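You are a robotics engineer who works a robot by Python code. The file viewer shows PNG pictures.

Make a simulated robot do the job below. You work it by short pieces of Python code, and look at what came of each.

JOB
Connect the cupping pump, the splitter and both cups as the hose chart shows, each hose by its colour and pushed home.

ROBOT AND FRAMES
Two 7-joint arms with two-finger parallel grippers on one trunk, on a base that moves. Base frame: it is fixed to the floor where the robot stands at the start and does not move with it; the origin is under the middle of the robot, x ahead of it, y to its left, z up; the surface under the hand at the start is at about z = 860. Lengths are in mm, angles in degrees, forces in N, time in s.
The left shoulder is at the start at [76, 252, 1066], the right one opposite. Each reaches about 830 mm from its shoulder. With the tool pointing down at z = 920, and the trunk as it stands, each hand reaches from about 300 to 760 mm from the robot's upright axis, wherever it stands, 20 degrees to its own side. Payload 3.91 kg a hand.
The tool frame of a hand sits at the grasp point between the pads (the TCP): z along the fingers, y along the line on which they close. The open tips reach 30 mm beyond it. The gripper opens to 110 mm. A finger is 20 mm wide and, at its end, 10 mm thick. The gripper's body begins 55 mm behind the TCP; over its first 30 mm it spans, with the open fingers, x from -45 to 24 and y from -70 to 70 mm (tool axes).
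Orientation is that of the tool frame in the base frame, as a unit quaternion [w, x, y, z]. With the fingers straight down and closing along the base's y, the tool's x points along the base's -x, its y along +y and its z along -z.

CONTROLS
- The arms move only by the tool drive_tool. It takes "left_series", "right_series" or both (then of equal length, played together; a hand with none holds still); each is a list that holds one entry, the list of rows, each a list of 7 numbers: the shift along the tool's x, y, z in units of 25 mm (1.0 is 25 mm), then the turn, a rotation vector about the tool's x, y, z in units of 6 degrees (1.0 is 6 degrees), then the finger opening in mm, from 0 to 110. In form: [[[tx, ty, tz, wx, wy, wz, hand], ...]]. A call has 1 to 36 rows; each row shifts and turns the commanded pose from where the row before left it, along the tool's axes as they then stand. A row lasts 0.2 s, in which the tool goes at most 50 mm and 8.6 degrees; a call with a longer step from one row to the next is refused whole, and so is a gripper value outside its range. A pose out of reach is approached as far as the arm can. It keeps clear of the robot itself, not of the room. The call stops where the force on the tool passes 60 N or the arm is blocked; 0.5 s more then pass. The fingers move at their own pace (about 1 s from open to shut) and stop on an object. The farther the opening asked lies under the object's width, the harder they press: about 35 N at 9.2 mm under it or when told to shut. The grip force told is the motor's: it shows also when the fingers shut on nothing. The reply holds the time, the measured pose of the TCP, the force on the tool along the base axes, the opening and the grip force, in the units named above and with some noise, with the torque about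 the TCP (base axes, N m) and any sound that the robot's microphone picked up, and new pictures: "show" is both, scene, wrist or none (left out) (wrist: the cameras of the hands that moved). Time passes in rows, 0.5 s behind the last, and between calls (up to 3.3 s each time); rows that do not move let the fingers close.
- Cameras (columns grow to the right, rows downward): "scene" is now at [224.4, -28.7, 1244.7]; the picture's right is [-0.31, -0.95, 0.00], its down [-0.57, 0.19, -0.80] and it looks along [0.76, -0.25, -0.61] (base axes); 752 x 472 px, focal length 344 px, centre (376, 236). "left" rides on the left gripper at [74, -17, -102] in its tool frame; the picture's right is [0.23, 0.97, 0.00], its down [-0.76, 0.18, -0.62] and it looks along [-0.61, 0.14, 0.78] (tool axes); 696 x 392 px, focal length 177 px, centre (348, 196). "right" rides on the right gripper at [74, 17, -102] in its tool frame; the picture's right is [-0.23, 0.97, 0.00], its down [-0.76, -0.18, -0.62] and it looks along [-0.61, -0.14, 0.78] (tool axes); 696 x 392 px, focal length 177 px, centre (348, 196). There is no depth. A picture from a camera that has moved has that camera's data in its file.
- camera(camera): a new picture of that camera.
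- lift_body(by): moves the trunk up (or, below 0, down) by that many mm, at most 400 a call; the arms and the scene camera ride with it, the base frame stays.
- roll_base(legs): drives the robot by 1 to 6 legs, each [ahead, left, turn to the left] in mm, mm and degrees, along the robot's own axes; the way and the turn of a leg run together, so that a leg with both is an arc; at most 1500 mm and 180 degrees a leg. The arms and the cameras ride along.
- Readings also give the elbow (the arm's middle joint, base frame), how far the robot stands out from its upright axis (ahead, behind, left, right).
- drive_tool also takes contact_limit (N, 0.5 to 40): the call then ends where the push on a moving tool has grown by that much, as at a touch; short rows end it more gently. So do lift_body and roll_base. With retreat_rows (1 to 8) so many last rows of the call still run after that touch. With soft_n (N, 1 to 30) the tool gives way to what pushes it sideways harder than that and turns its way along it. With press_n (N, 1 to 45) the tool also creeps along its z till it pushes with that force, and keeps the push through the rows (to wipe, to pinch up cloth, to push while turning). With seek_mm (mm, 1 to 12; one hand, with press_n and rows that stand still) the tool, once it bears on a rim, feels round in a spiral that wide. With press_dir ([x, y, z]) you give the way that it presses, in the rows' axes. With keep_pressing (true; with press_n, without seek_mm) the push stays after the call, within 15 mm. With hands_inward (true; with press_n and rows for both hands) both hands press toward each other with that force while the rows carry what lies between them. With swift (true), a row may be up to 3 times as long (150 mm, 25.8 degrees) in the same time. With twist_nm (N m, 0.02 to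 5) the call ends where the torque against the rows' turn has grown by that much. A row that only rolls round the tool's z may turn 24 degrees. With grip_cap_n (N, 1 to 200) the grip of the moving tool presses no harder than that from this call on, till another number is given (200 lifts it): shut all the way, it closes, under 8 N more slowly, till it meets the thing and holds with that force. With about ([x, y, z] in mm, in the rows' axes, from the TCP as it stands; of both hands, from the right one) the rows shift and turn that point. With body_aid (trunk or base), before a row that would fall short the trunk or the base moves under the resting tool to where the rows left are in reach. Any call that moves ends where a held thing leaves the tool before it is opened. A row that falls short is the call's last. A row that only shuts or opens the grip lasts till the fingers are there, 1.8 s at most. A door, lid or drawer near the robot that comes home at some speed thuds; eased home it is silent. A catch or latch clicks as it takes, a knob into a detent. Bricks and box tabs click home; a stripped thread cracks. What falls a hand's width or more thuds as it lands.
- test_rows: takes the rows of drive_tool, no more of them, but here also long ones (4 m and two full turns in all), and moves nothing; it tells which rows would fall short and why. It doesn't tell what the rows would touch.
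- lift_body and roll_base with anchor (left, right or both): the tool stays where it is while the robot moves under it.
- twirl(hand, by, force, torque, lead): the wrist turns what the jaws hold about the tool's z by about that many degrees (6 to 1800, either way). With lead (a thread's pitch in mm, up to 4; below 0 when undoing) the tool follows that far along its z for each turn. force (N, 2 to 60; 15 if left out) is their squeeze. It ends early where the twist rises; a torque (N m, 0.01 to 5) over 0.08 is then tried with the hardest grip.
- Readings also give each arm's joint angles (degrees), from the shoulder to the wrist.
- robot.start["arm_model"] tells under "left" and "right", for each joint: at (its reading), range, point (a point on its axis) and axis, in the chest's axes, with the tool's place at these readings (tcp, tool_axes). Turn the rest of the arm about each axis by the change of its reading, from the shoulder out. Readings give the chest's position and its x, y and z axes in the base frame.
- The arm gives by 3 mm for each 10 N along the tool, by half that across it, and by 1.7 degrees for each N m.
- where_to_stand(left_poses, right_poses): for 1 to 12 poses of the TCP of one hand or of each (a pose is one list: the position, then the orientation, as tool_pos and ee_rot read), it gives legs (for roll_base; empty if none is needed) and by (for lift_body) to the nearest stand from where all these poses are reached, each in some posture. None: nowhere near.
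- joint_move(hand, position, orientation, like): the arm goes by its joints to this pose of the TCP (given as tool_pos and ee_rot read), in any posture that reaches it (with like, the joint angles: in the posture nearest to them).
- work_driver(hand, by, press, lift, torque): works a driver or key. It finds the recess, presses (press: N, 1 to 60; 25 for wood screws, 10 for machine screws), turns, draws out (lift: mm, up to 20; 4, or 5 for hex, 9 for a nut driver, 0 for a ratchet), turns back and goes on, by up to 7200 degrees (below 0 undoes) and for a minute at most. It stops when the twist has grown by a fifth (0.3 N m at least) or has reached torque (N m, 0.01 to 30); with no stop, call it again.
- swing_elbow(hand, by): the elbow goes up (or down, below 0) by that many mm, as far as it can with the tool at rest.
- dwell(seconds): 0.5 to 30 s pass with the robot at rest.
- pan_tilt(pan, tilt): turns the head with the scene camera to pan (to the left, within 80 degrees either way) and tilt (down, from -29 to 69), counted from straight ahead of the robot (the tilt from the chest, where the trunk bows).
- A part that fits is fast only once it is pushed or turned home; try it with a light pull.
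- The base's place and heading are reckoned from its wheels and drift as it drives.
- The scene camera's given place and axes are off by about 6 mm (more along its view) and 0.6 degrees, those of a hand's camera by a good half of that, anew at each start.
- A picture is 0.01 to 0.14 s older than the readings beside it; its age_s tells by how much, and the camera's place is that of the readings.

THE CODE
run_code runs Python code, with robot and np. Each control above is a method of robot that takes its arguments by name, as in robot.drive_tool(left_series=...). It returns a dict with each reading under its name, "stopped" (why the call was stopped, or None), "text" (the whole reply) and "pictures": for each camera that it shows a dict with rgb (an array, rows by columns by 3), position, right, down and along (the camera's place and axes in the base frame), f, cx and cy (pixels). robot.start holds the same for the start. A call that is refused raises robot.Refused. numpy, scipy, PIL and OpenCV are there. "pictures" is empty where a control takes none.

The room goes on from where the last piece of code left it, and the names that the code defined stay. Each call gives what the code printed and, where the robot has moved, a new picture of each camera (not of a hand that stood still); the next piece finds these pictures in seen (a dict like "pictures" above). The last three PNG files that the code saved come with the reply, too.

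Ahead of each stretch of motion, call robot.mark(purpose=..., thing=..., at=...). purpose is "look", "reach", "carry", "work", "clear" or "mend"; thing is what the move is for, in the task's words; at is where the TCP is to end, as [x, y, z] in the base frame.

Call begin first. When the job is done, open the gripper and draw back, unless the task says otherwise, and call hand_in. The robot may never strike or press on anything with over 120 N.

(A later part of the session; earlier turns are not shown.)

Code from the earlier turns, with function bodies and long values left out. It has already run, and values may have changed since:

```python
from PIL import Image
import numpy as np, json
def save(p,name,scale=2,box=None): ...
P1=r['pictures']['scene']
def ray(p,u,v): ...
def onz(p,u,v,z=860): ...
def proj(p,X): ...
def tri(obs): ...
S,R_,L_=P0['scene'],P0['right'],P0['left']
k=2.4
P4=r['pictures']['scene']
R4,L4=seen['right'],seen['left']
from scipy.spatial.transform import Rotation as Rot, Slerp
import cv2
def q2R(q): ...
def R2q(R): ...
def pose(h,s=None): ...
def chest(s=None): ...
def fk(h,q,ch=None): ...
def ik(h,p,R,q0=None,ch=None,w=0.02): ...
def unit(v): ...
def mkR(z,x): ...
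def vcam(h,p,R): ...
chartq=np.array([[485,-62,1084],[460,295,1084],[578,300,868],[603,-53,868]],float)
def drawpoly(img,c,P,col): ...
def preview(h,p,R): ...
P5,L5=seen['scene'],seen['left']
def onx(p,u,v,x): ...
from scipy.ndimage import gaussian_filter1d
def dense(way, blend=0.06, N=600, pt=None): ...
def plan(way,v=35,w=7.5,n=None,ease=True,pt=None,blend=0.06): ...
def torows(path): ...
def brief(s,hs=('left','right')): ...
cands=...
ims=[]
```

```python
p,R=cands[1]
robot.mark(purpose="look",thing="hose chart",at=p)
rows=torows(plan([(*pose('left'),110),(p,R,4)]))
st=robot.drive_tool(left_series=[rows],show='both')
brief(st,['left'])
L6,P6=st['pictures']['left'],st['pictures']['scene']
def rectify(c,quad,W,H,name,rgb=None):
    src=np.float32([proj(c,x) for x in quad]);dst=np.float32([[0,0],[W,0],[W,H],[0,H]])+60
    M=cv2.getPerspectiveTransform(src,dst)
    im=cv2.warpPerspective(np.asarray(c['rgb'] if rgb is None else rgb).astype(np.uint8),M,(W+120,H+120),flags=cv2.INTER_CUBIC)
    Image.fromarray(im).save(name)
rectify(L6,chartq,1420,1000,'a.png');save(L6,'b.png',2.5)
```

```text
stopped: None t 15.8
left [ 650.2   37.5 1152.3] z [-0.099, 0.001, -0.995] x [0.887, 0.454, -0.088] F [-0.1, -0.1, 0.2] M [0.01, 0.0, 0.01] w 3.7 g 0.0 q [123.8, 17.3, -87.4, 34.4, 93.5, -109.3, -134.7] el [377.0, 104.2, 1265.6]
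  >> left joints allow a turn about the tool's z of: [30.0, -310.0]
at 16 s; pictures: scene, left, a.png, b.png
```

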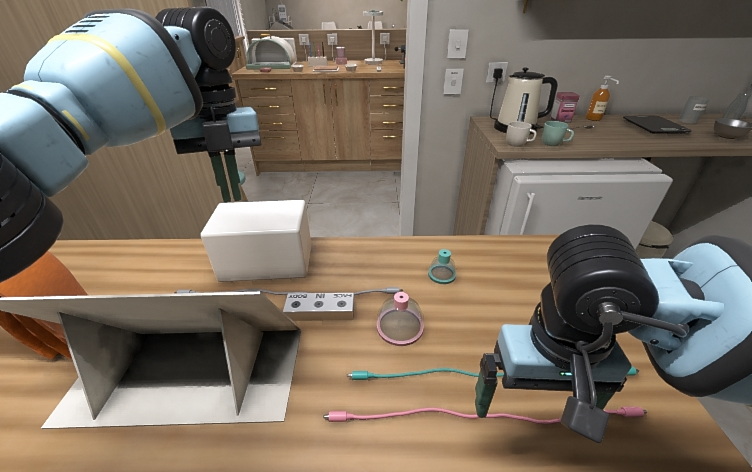

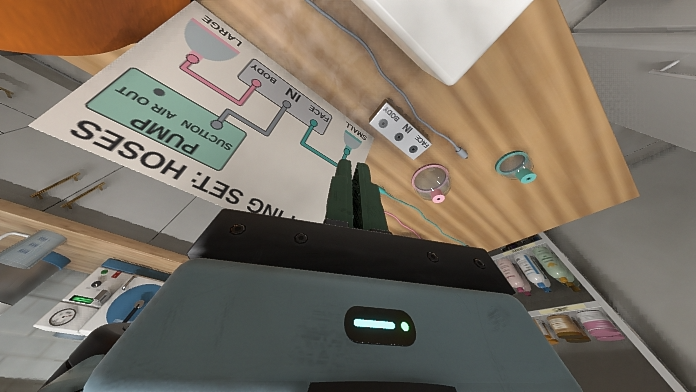

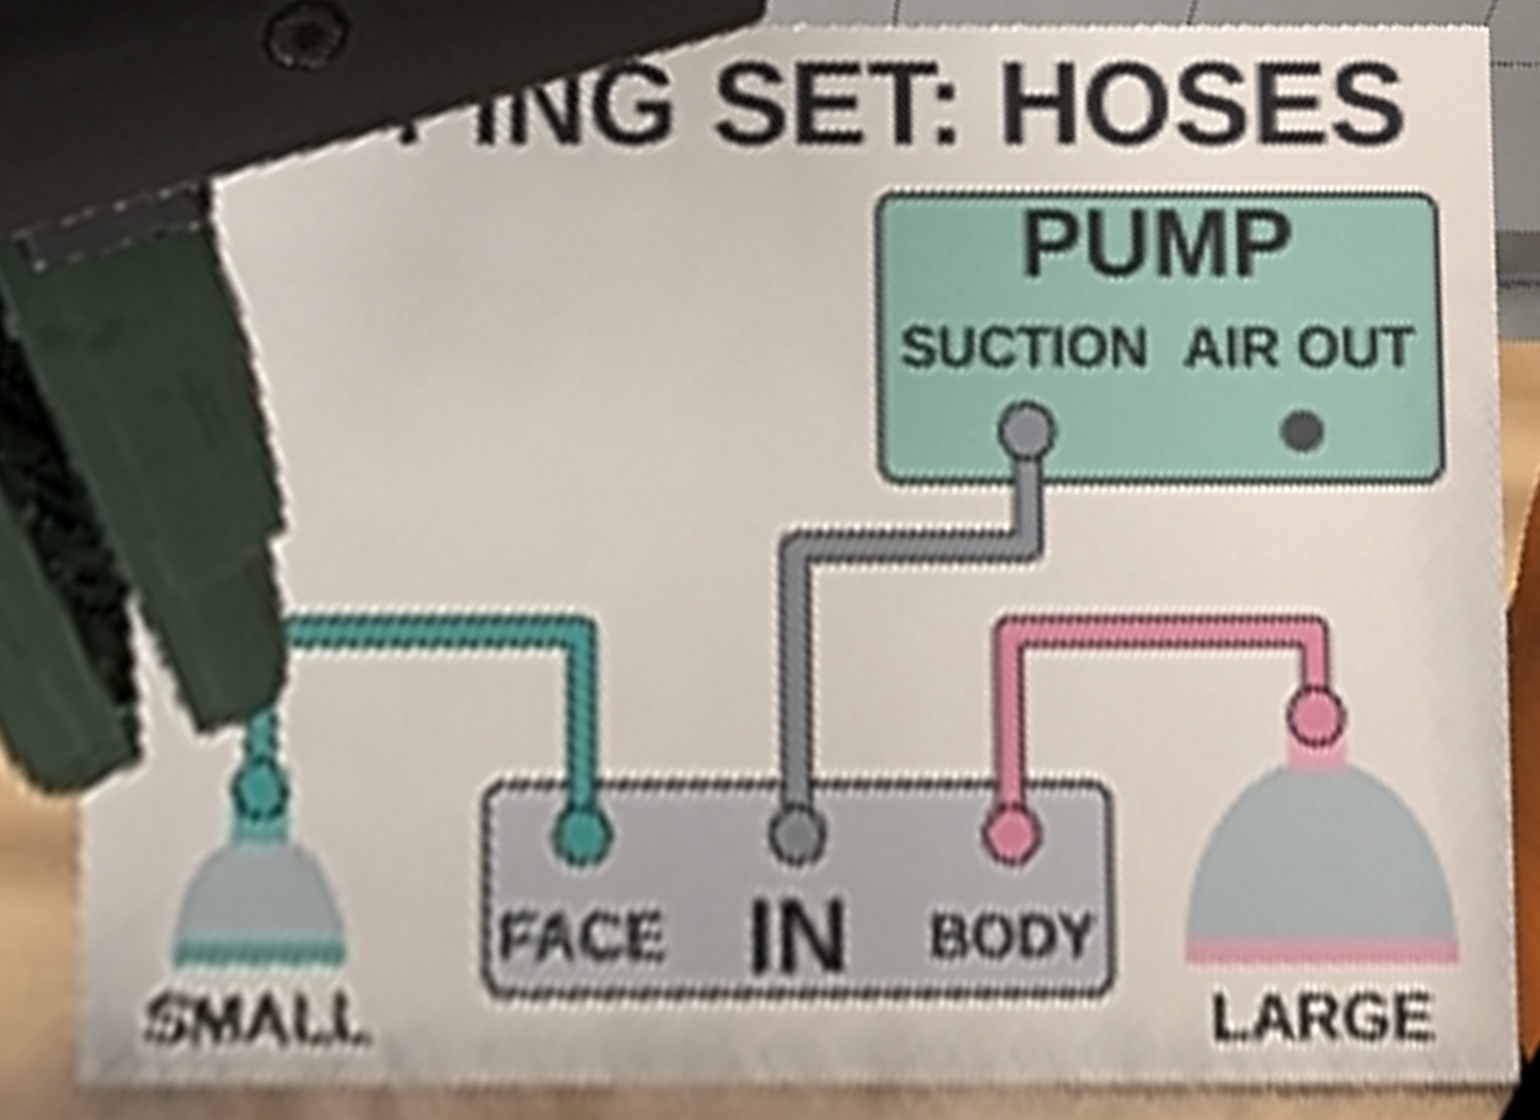

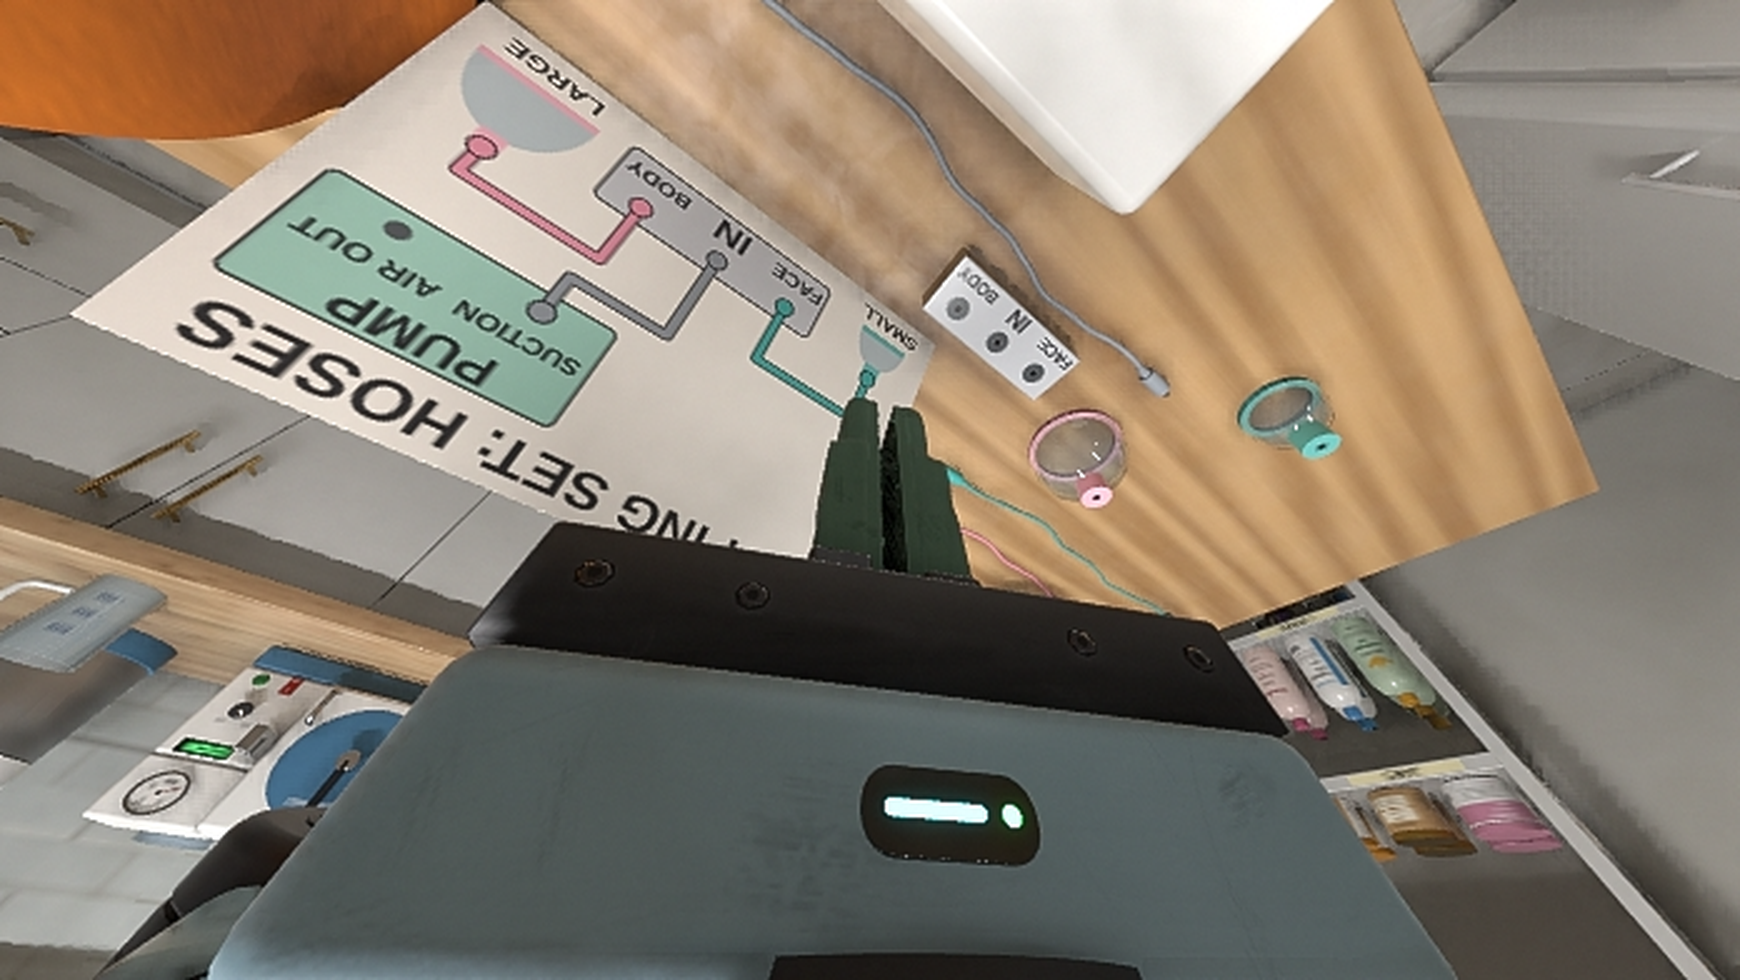

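```python
robot.mark(purpose="look",thing="room between base and table",at=st['right_tool_pos'])
st=robot.pan_tilt(pan=-10,tilt=69)
P7=st['pictures']['scene'];save(P7,'a.png',2.4)
print({a:(np.round(b,3).tolist() if a!='rgb' else None) for a,b in P7.items()})
print(onz(P7,376,471,0),onz(P7,376,471,300))
```

```text
{'position': [150.5, -228.9, 1337.1], 'right': [-0.181, -0.984, 0.0], 'down': [-0.917, 0.169, -0.362], 'along': [0.356, -0.066, -0.932], 'f': 343.6, 'cx': 376.0, 'cy': 236.0, 'age_s': 0.112, 'rgb': None}
[-156.4 -172.4    0. ] [ -87.5 -185.1  300. ]
at 17 s; pictures: scene, a.png
```

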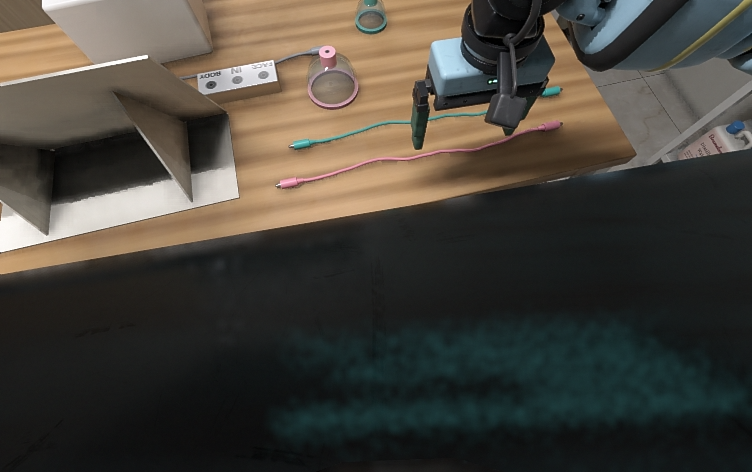

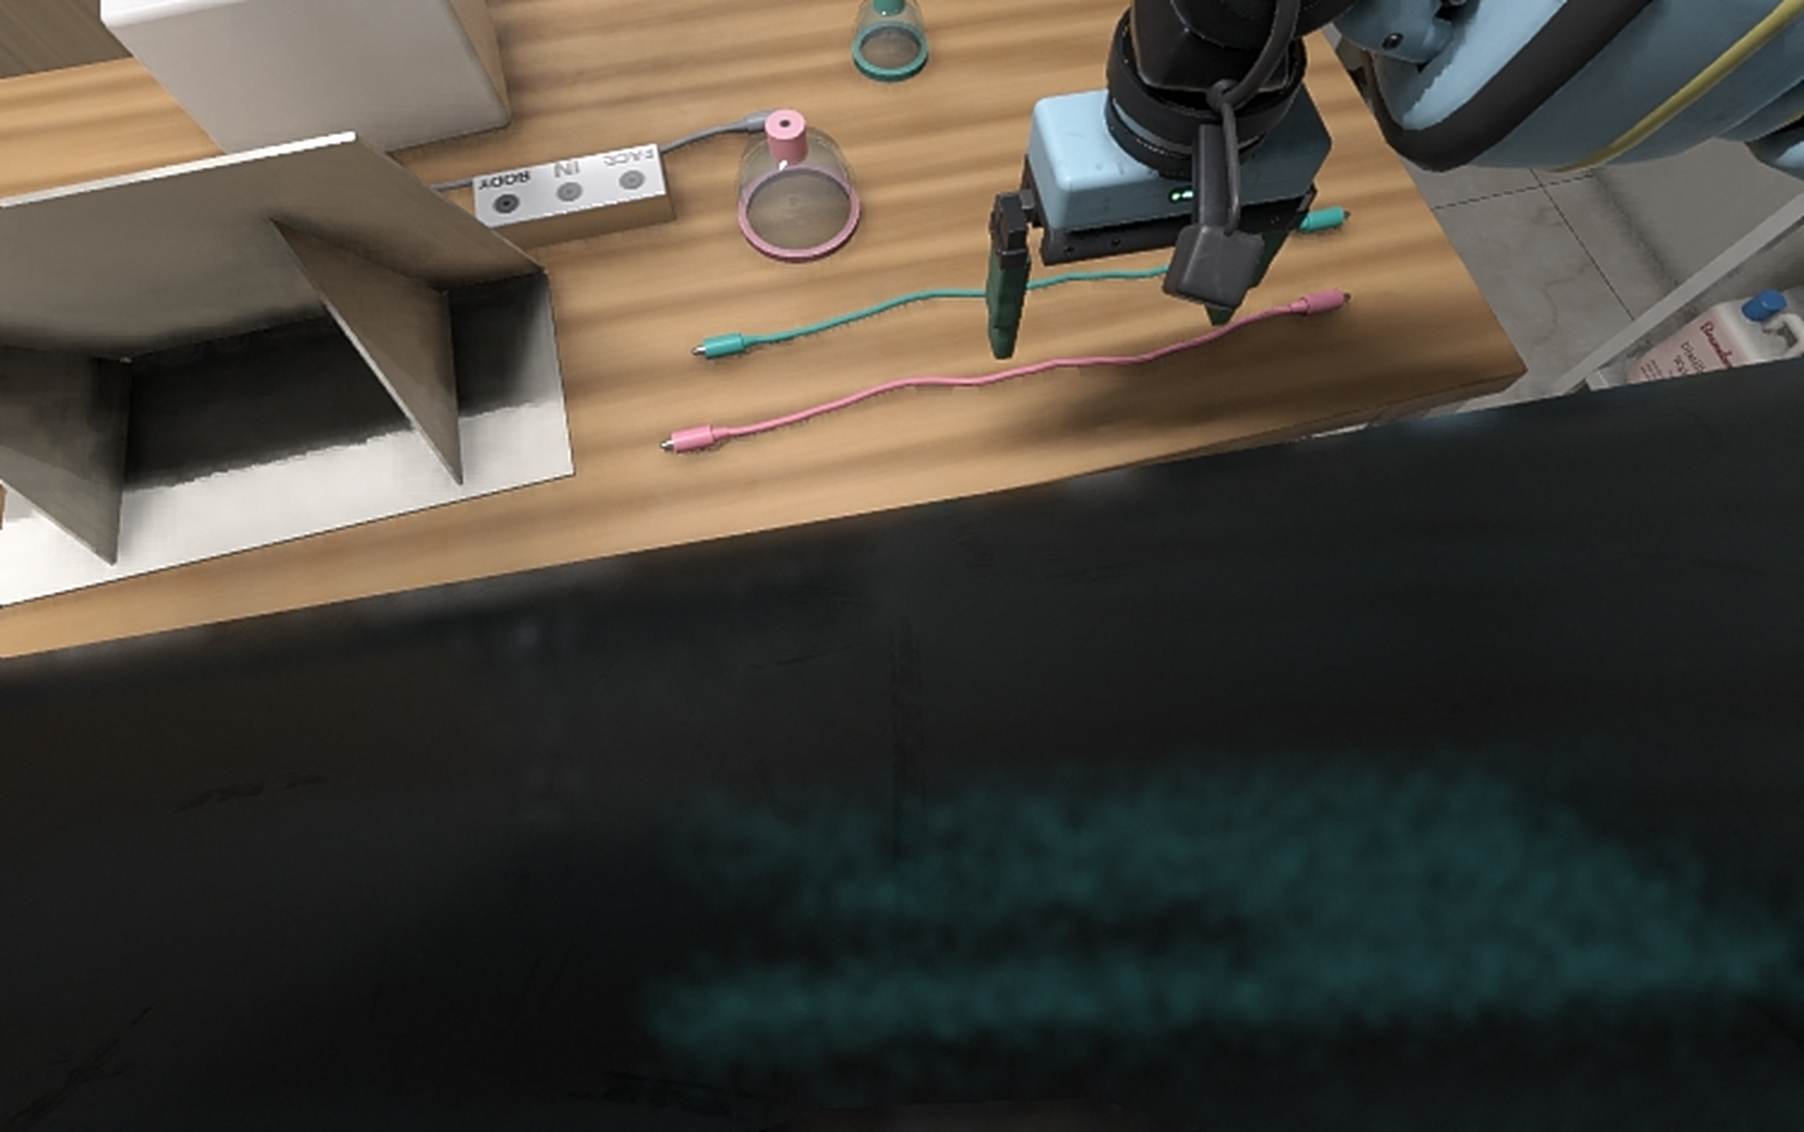

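```python
def Rz(a): return Rot.from_euler('z',a,degrees=True).as_matrix()
def go(h,way,show='both',v=35,w=7.5,pt=None,g0=None,tail=0,test=False,start=None,blend=0.06,**kw):
    global st
    p,R=start or pose(h)
    rows=torows(plan([(p,R,way[0][2] if g0 is None else g0)]+list(way),v=v,w=w,pt=pt,blend=blend))
    rows+=[[0,0,0,0,0,0,rows[-1][6]]]*tail
    t=robot.test_rows(**{h+'_series':[rows]})['text']
    if test or 'every row is in reach' not in t:
        print(len(rows),'rows; test:',t);return None
    st=robot.drive_tool(**{h+'_series':[rows]},show=show,**kw)
    brief(st,[h]);p,R=pose(h)
    print('  err',p-way[-1][0],np.degrees(Rot.from_matrix(R@way[-1][1].T).as_rotvec()),'rows',len(rows))
    return st
robot.mark(purpose="reach",thing="grey hose plug",at=[406,-330,1020])
st=robot.pan_tilt(pan=-12,tilt=44)
p,R=pose('right')
go('right',[([406,-330,1020],Rz(-55)@R,70)],g0=110)
R8,P8=st['pictures']['right'],st['pictures']['scene'];save(R8,'a.png',2.5)
```

```text
stopped: None t 21.0
right [ 406.3 -330.  1020.5] z [0.002, -0.001, -1.0] x [-0.566, 0.825, -0.002] F [0.3, 0.3, 0.6] M [-0.02, 0.02, 0.01] w 68.6 g 0.1 q [103.0, 32.8, -77.6, 118.6, -92.0, 100.3, -39.9] el [345.7, -626.2, 1156.1]
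  >> right joints allow a turn about the tool's z of: [210.0, -130.0]
  err [0.3 0.  0.5] [-0.1 -0.1 -0.1] rows 10
at 21 s; pictures: scene, right, a.png
```

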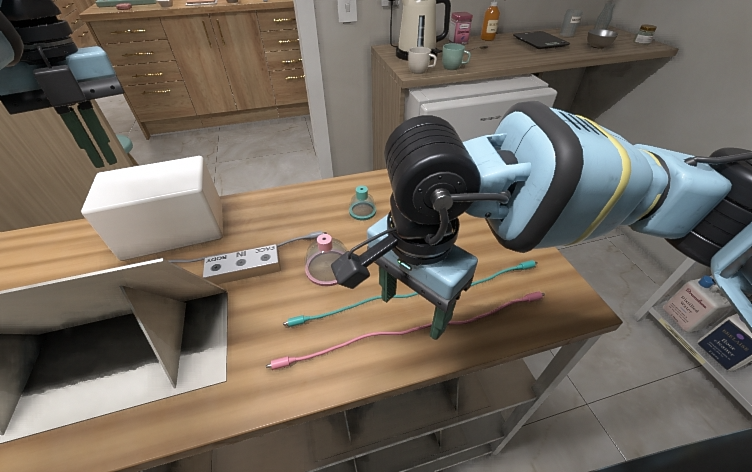

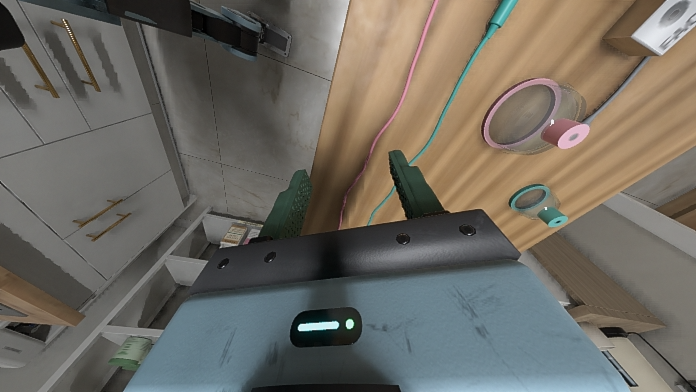

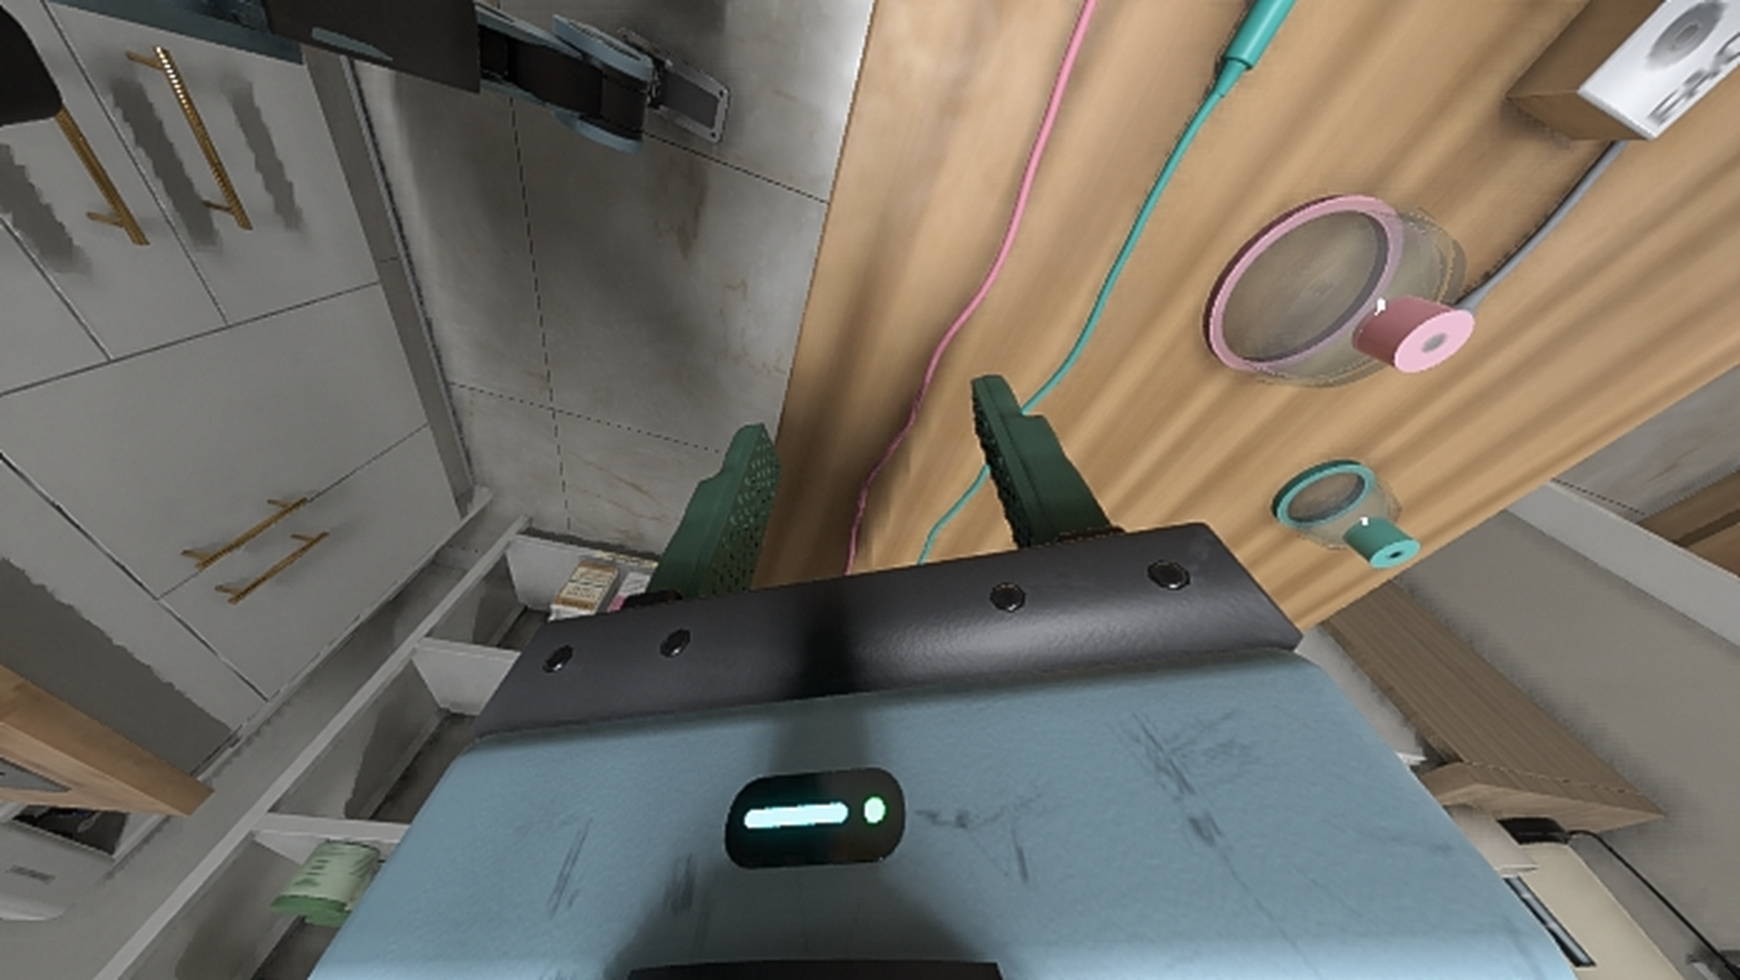

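```python
print('toe',onz(R8,728/2.5,90/2.5,30),onz(R8,720/2.5,142/2.5,30))
for z in (350,450,550): print('knee',onz(R8,645/2.5,145/2.5,z),onz(R8,655/2.5,70/2.5,z))
for z in (750,850,950): print('pelvis',onz(R8,478/2.5,92/2.5,z))
print('cab plinth',onz(R8,355/2.5,60/2.5,0),onz(R8,472/2.5,485/2.5,0),'door bottom',onz(R8,380/2.5,283/2.5,100),onz(R8,427/2.5,425/2.5,100))
print('table leg foot',onz(P8,497,452,0))
print('stool',[onz(P8,125,145,z) for z in (0,450,550)])
save(P8,'a.png',5,(0,60,260,240))
save(P8,'b.png',6,(190,170,400,390))
```

```text
toe [ 109.9 -291.6   30. ] [ 108.8 -372.6   30. ]
knee [  91.7 -380.2  350. ] [  98.4 -296.9  350. ]
knee [ 128.6 -364.4  450. ] [ 134.4 -291.9  450. ]
knee [ 165.5 -348.7  550. ] [ 170.5 -287.   550. ]
pelvis [ 140.1 -328.   750. ]
pelvis [ 203.7 -309.4  850. ]
pelvis [ 267.3 -290.8  950. ]
cab plinth [-539.4 -500.3    0. ] [ -497.  -1542.3     0. ] door bottom [-515.9 -873.   100. ] [ -498.  -1242.3   100. ]
table leg foot [ 419.  -720.5    0. ]
stool [array([3009. , 1175.6,   -0. ]), array([2078.2,  711.2,  450. ]), array([1871.3,  608. ,  550. ])]
at 21 s; pictures: a.png, b.png
```

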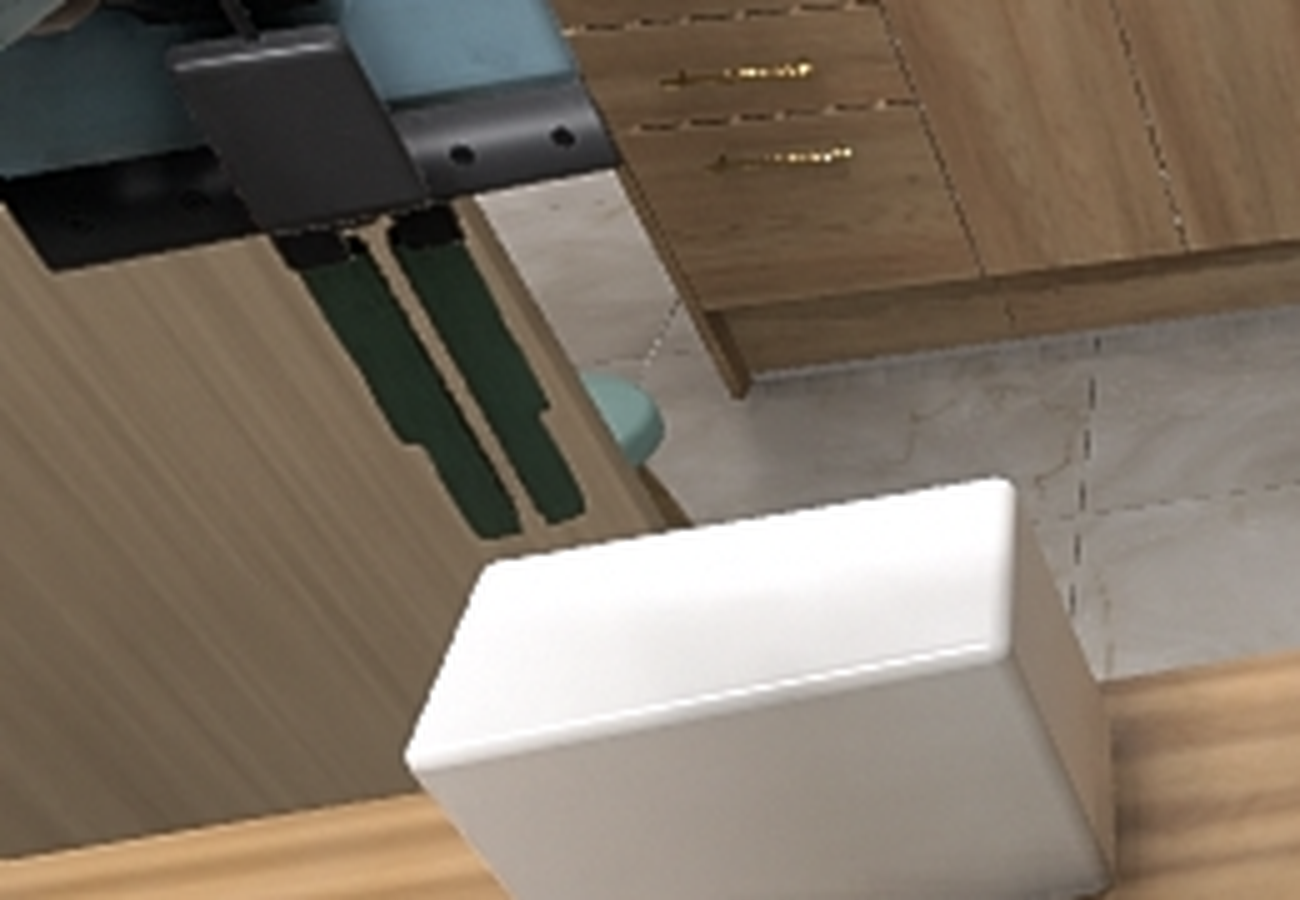

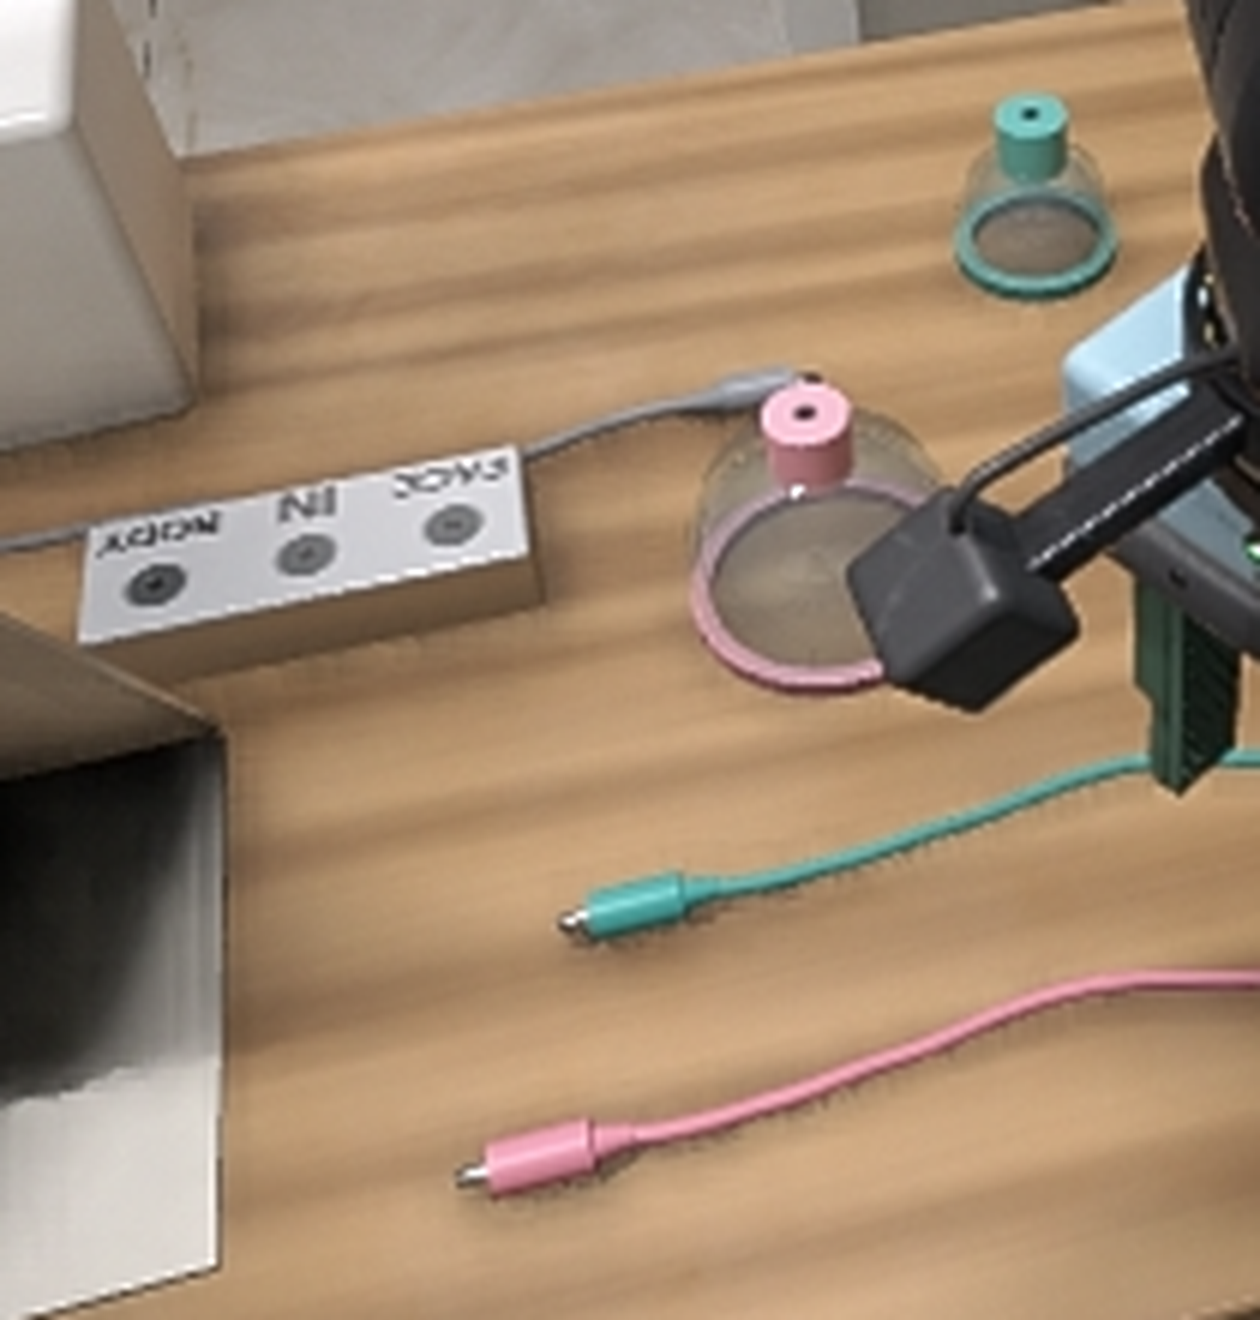

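```python
def t6(u,v): return (P8,190+u/6,170+v/6)
print('face',tri([t6(453,524),(L6,1033/2.5,372/2.5),(R8,1680/2.5,34/2.5),(P4,797/k,647/k)]))
print('in',tri([t6(306,554),(L6,997/2.5,342/2.5),(P4,729/k,647/k)]))
print('body',tri([t6(156,584),(L6,958/2.5,308/2.5),(P4,662/k,648/k)]))
print('pinkhole',tri([t6(805,413),(L6,1096/2.5,497/2.5),(R8,1434/2.5,343/2.5),(P4,973/k,616/k)]))
print('tealhole',tri([t6(1031,114),(L6,1321/2.5,446/2.5),(R8,1397/2.5,553/2.5),(P4,1095/k,509/k)]))
print('sp corner top',tri([t6(528,555),(L6,1035/2.5,398/2.5),(R8,1578/2.5,94/2.5)]),'bot',tri([t6(545,601),(R8,1507/2.5,97/2.5)]))
def toolR(a,u,th,cfg):
    a=unit(a);u=np.array(u,float);u=unit(u-a*(u@a));s,c=np.sin(np.radians(th)),np.cos(np.radians(th))
    return mkR(c*a-s*u,(s*a+c*u)*(1 if cfg=='T' else -1))
def side(yaw): return -np.array([np.cos(np.radians(yaw)),np.sin(np.radians(yaw)),0])
UP=np.array([0,0,1.]);DN=-UP
def chest_at(x,y,hd):
    c,C=chest();x0,y0,h0=st['robot x, y, heading'];Q=Rz(hd-h0)
    return Q@(c-[x0,y0,0])+[x,y,0],Q@C
seq=[('GR',[722,-224,866],toolR([0.05,-1,0],UP,50,'H')),('IN',[650,-81,909],toolR(DN,side(90),50,'H')),
('TL',[517,-172,866],toolR([-.05,1,0],UP,40,'T')),('FACE',[652,-125,909],toolR(DN,side(35),40,'T')),
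('TR',[590,-500,866],toolR([-.3,-1,0],UP,45,'T')),('small',[772,-332,947],toolR(DN,side(20),45,'T')),
('PL',[447,-145,866],toolR([-.05,1,0],UP,38,'T')),('BODY',[648,-37,909],toolR(DN,side(62),38,'T')),
('PR',[500,-450,866],toolR([-.3,-1,0],UP,50,'T')),('large',[624,-236,952],toolR(DN,side(60),50,'T'))]
for stand in [(140,-170,5)]:
    ch=chest_at(*stand);q=np.array(st['right_joint angles']);prev=pose('right')
    for n,g,R in seq:
        p=np.array(g)-24*R[:,2]
        for pp,RR,_ in plan([(*prev,0),(p,R,0)],v=60,w=20,ease=False)[1:]:
            q,e,ea=ik('right',pp,RR,q,ch)
        prev=(p,R);pts=fk('right',q,ch)[2]
        print(n,q,round(e,1),round(ea,1),'el',pts[3],'wr',pts[5],round(np.linalg.norm(pts[5]-pts[1])))
    q,e,ea=ik('left',*pose('left'),None,ch);print(q,e,fk('left',q,ch)[2][3])
```

```text
face (array([ 651.4, -123.3,  888.1]), [4.5, 2.2, 4.8, 3.2])
in (array([649.7, -79.6, 889. ]), [3.3, 3.4, 2.1])
body (array([647.5, -35.1, 888.4]), [3.4, 3.4, 1.9])
pinkhole (array([ 623.3, -237.5,  940.8]), [3.4, 1.9, 3.3, 3.0])
tealhole (array([ 775.6, -333.6,  925.3]), [3.9, 2.3, 4.0, 3.7])
sp corner top (array([ 636. , -146.2,  885.5]), [3.9, 1.1, 3.0]) bot (array([ 612.2, -154.6,  887. ]), [2.8, 2.8])
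GR [  98.4   -9.3 -102.4   38.  -114.5  105.5  -39. ] 0.0 0.0 el [ 516.3 -307.  1114.6] wr [ 715.2  -86.5 1030. ] 625
IN [ 75.7  24.  -64.9  90.4 -95.9  54.5 -34.8] 0.0 0.0 el [ 484.  -503.8 1019.7] wr [ 650.1 -245.  1046.6] 494
TL [  61.4   45.5  -67.   119.4 -103.    47.2  -30.4] 0.0 0.0 el [ 402.4 -619.  1006.1] wr [ 525.3 -335.8 1003.6] 375
FACE [  98.3   26.   -96.9  111.7 -142.3   64.  -111.4] 0.0 0.0 el [ 523.6 -508.7 1119.2] wr [ 539.2 -203.9 1073. ] 409
TR [ 126.    27.4 -145.6  106.5  -90.    85.5 -172. ] 28.1 6.7 el [ 520.6 -528.  1246.2] wr [ 595.4 -341.7 1011.7] 431
small [ 116.7   48.6 -113.9  106.7 -136.3   43.2 -111.4] 0.0 0.0 el [ 470.5 -626.5 1203.2] wr [ 629.7 -383.7 1098.4] 431
PL [  75.6   46.2  -92.3  129.3 -123.1   32.7   -4.4] 0.0 0.0 el [ 434.  -617.9 1044.5] wr [ 455.5 -313.5  997.8] 329
BODY [ 115.6   12.2 -115.5   96.1 -116.4   33.4 -134.8] 0.0 0.0 el [ 543.8 -431.2 1205.4] wr [ 586.1 -153.4 1077.7] 473
PR [ 128.9   25.9 -145.   118.5  -85.    80.1 -167. ] 0.0 0.0 el [ 520.  -520.1 1262.7] wr [ 539.5 -318.2 1030. ] 380
large [ 114.    54.9 -113.6  125.1 -130.8   26.2 -141.8] 0.0 0.0 el [ 446.5 -653.7 1190.5] wr [ 542.  -378.  1089.6] 349
[ 123.7   28.3  -84.    80.4  103.8 -107.5 -103.7] 0.008847878018945972 [ 451.   242.5 1262.4]
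at 21 s; pictures: none, as the robot has not moved
```

```python
robot.mark(purpose="reach",thing="grey hose plug",at=[548,-205,1020])
st=robot.roll_base(legs=[[135,64,7]],anchor='left')
print(st['text'])
P9=st['pictures']['scene']
```

```text
t: 26.3
left_tool_pos: [646.6, 41.5, 1150.8]
left_ee_rot: [-0.012, 0.971, 0.232, -0.047]
left_wrist_force: [0.0, 0.3, 0.1]
left_moment: [0.01, 0.0, -0.02]
left_gripper_width: 3.7
left_grip_force: 0.1
left_joint angles: [123.5, 23.7, -84.9, 65.8, 100.4, -108.3, -112.7]
left_elbow: [417.3, 207.0, 1263.6]
right_tool_pos: [492.6, -256.2, 1020.4]
right_ee_rot: [0.0, 0.43, 0.903, -0.001]
right_wrist_force: [1.1, -0.4, 0.2]
right_moment: [0.0, -0.06, 0.0]
right_gripper_width: 68.6
right_grip_force: 0.0
right_joint angles: [103.0, 32.7, -77.6, 118.6, -92.0, 100.3, -40.0]
right_elbow: [458.3, -556.9, 1156.6]
trunk travel left (down, up): [-449.0, 66.0]
robot x, y, heading: [90.3, -172.2, 4.1]
stands out: [672.0, 280.0, 429.0, 475.0]
chest position: [116.3, -173.8, 1197.9]
chest axes: [[0.9323, 0.0667, -0.3556], [-0.0713, 0.9975, 0.0], [0.3547, 0.0254, 0.9346]]
head pan, tilt: [-12.0, 43.9]
stops so far: 1
stopped in leg 1: the robot was blocked (the scanner: something stands in the base's way); the commanded pose is now the measured one
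at 26 s; pictures: scene, right, left
```

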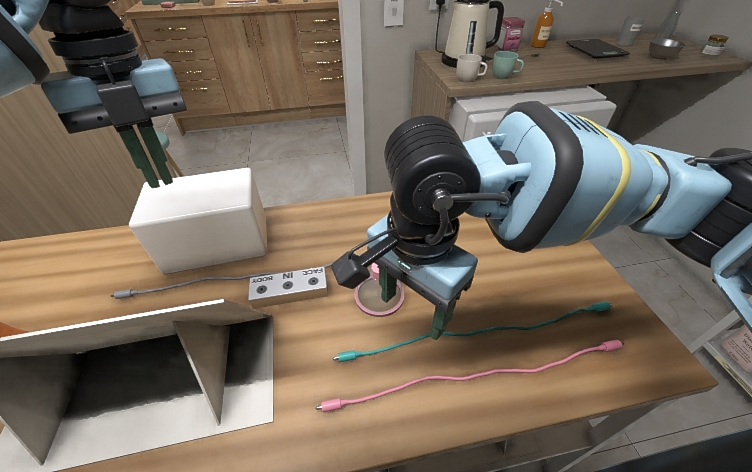

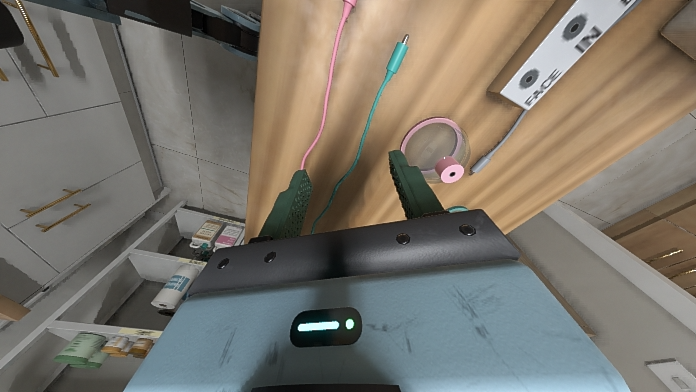

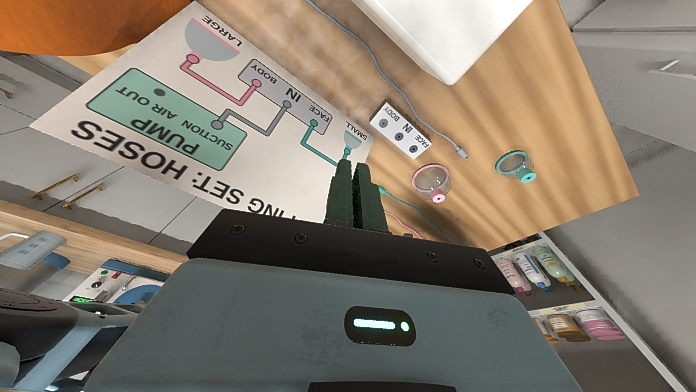

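```python
R9,L9=seen['right'],seen['left']
for th in (50,55,60):
    R=toolR([0.05,-1,0],UP,th,'H');p=np.array([722,-224,866])-24*R[:,2]
    print(th);go('right',[(p+[0,0,110],R,34),(p,R,34)],test=True)
    w=robot.where_to_stand(right_poses=[list(p)+R2q(R),list(p+[0,0,60])+R2q(R)]);print(w['text'])
save(R9,'a.png',6,(380,0,620,200))
```

```text
50
12 rows; test: right hand would fall short: row 8, 9, 10, 11, 12 (row 8: the arm is stretched; short by 5.0 mm and 1.0 degrees; the last pose is in reach with the trunk moved by -100.0 mm; with body_aid the robot looks for a place from which the rows are in reach)
legs: [[-75.0, 0.0, 0.0], [0.0, 0.0, 60.0]]
by: 0.0
55
12 rows; test: right hand would fall short: row 9, 10, 11, 12 (row 9: the arm would meet the robot's body; short by 34.0 mm and 1.0 degrees; the last pose is in reach with the trunk moved by -50.0 mm; with body_aid the robot looks for a place from which the rows are in reach)
legs: [[-75.0, 0.0, 0.0], [0.0, 0.0, 60.0]]
by: 0.0
60
12 rows; test: right hand would fall short: row 9, 10, 11 (row 9: the arm would meet the robot's body; short by 7.0 mm and 0.0 degrees; the last pose is in reach with the trunk moved by -50.0 mm; with body_aid the robot looks for a place from which the rows are in reach)
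legs: [[-75.0, 0.0, 0.0], [0.0, 0.0, 60.0]]
by: 0.0
at 26 s; pictures: scene, a.png
```

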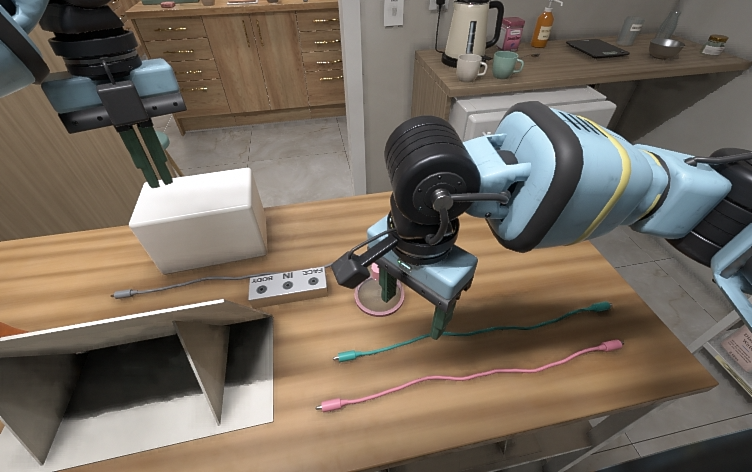

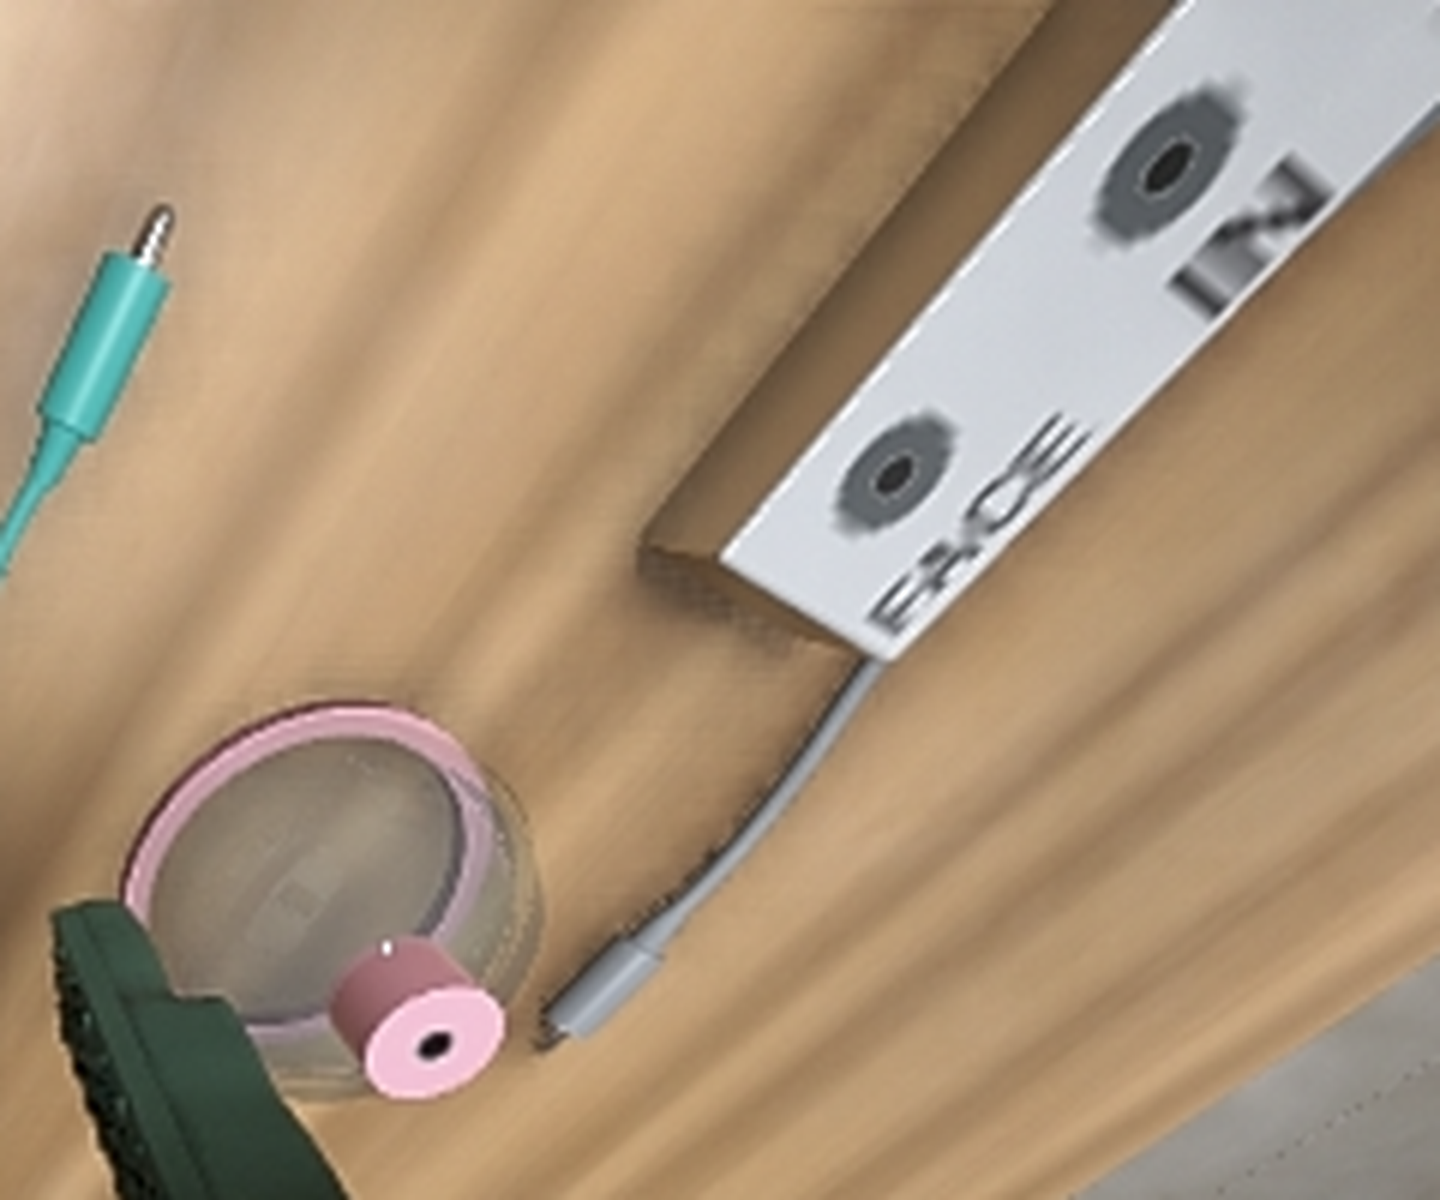

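```python
def orange(c):
    hsv=cv2.cvtColor(np.asarray(c['rgb']).astype(np.uint8),cv2.COLOR_RGB2HSV)
    return (hsv[...,0]<16)&(hsv[...,0]>4)&(hsv[...,1]>175)
def ony(p,u,v,y):
    o,d=ray(p,u,v); return o+d*(y-o[1])/d[1]
for nm,p,uv in [('L5',L5,[(483,185),(560,245),(620,285),(665,320)]),('L_',L_,[(1280/k,765/k),(1365/k,850/k)])]:
    for u,v in uv: print(nm,(u,v),[ony(p,u,v,y) for y in (350,450,550)])
for y in (-70,-40):
    ch=chest_at(76,y,4.1)
    q,e,ea=ik('left',*pose('left'),None,ch);print(y,q,e,fk('left',q,ch)[2][3])
    R=toolR([0.05,-1,0],UP,52,'H');p=np.array([721,-220,866])-24*R[:,2]
    q,e,ea=ik('right',p,R,[98,0,-100,40,-114,105,-39],ch);pts=fk('right',q,ch)[2];print(q,e,pts[3],np.linalg.norm(pts[5]-pts[1]))
```

```text
L5 (483, 185) [array([511.3, 350. , 897.5]), array([556.4, 450. , 802.7]), array([601.4, 550. , 708. ])]
L5 (560, 245) [array([ 494.8,  350. , 1097.5]), array([ 535.8,  450. , 1052.2]), array([ 576.7,  550. , 1006.9])]
L5 (620, 285) [array([ 482.1,  350. , 1169.9]), array([ 520. ,  450. , 1142.4]), array([ 557.8,  550. , 1114.9])]
L5 (665, 320) [array([ 479.7,  350. , 1210.3]), array([ 516.9,  450. , 1192.8]), array([ 554.1,  550. , 1175.3])]
L_ (533.3333333333334, 318.75) [array([ 449.7,  350. , 1109.3]), array([ 519.5,  450. , 1081.8]), array([ 589.3,  550. , 1054.4])]
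L_ (568.75, 354.1666666666667) [array([ 443.1,  350. , 1132.3]), array([ 509.3,  450. , 1117.3]), array([ 575.6,  550. , 1102.2])]
-70 [ 123.8    8.1  -85.1   53.6  100.4 -107.  -109.5] 0.003551227995858291 [ 425.3  221.7 1267.9]
[  98.2   -7.9 -102.4   20.4 -116.8   95.1  -56.9] 0.028948393952887997 [ 448.9 -224.7 1113.4] 640.6068543825986
-40 [ 123.9    3.5  -85.1   49.6  100.4 -106.8 -108.8] 0.00513362388104778 [ 427.3  224.7 1269. ]
[  99.4    0.8 -102.1   33.4 -116.8   96.6  -52.8] 0.005355180745691337 [ 461.4 -243.9 1118.7] 630.3373978045936
at 26 s; pictures: none, as the robot has not moved
```

```python
robot.mark(purpose="reach",thing="grey hose plug",at=[493,-256,1020])
st=robot.roll_base(legs=[[-6,145,0]],anchor='both')
print(st['text'])
for th in (50,53,56):
    R=toolR([0.05,-1,0],UP,th,'H');p=np.array([722,-222,866])-24*R[:,2]
    print(th);go('right',[(p+[0,0,110],R,34),(p,R,34)],test=True)
```

```text
t: 29.8
left_tool_pos: [647.1, 38.2, 1151.3]
left_ee_rot: [-0.012, 0.972, 0.231, -0.047]
left_wrist_force: [-0.3, 0.6, -1.1]
left_moment: [-0.03, 0.0, 0.03]
left_gripper_width: 3.7
left_grip_force: 0.1
left_joint angles: [123.8, 0.8, -84.2, 46.2, 99.4, -107.3, -109.4]
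left_elbow: [425.6, 222.1, 1270.6]
right_tool_pos: [492.1, -257.9, 1020.1]
right_ee_rot: [0.001, 0.43, 0.903, 0.0]
right_wrist_force: [0.1, 0.4, 0.4]
right_moment: [0.0, 0.02, 0.01]
right_gripper_width: 68.6
right_grip_force: 0.1
right_joint angles: [100.0, 57.3, -73.3, 123.4, -90.8, 99.4, -59.7]
right_elbow: [357.1, -530.7, 1161.6]
trunk travel left (down, up): [-448.0, 66.0]
robot x, y, heading: [71.6, -33.8, 4.2]
stands out: [678.0, 280.0, 309.0, 587.0]
chest position: [99.9, -31.7, 1196.8]
chest axes: [[0.9321, 0.0667, -0.3559], [-0.0713, 0.9975, 0.0002], [0.355, 0.0252, 0.9345]]
head pan, tilt: [-12.1, 43.9]
stops so far: 1
50
12 rows; test: every row is in reach
53
12 rows; test: every row is in reach
56
12 rows; test: every row is in reach
at 30 s; pictures: scene
```

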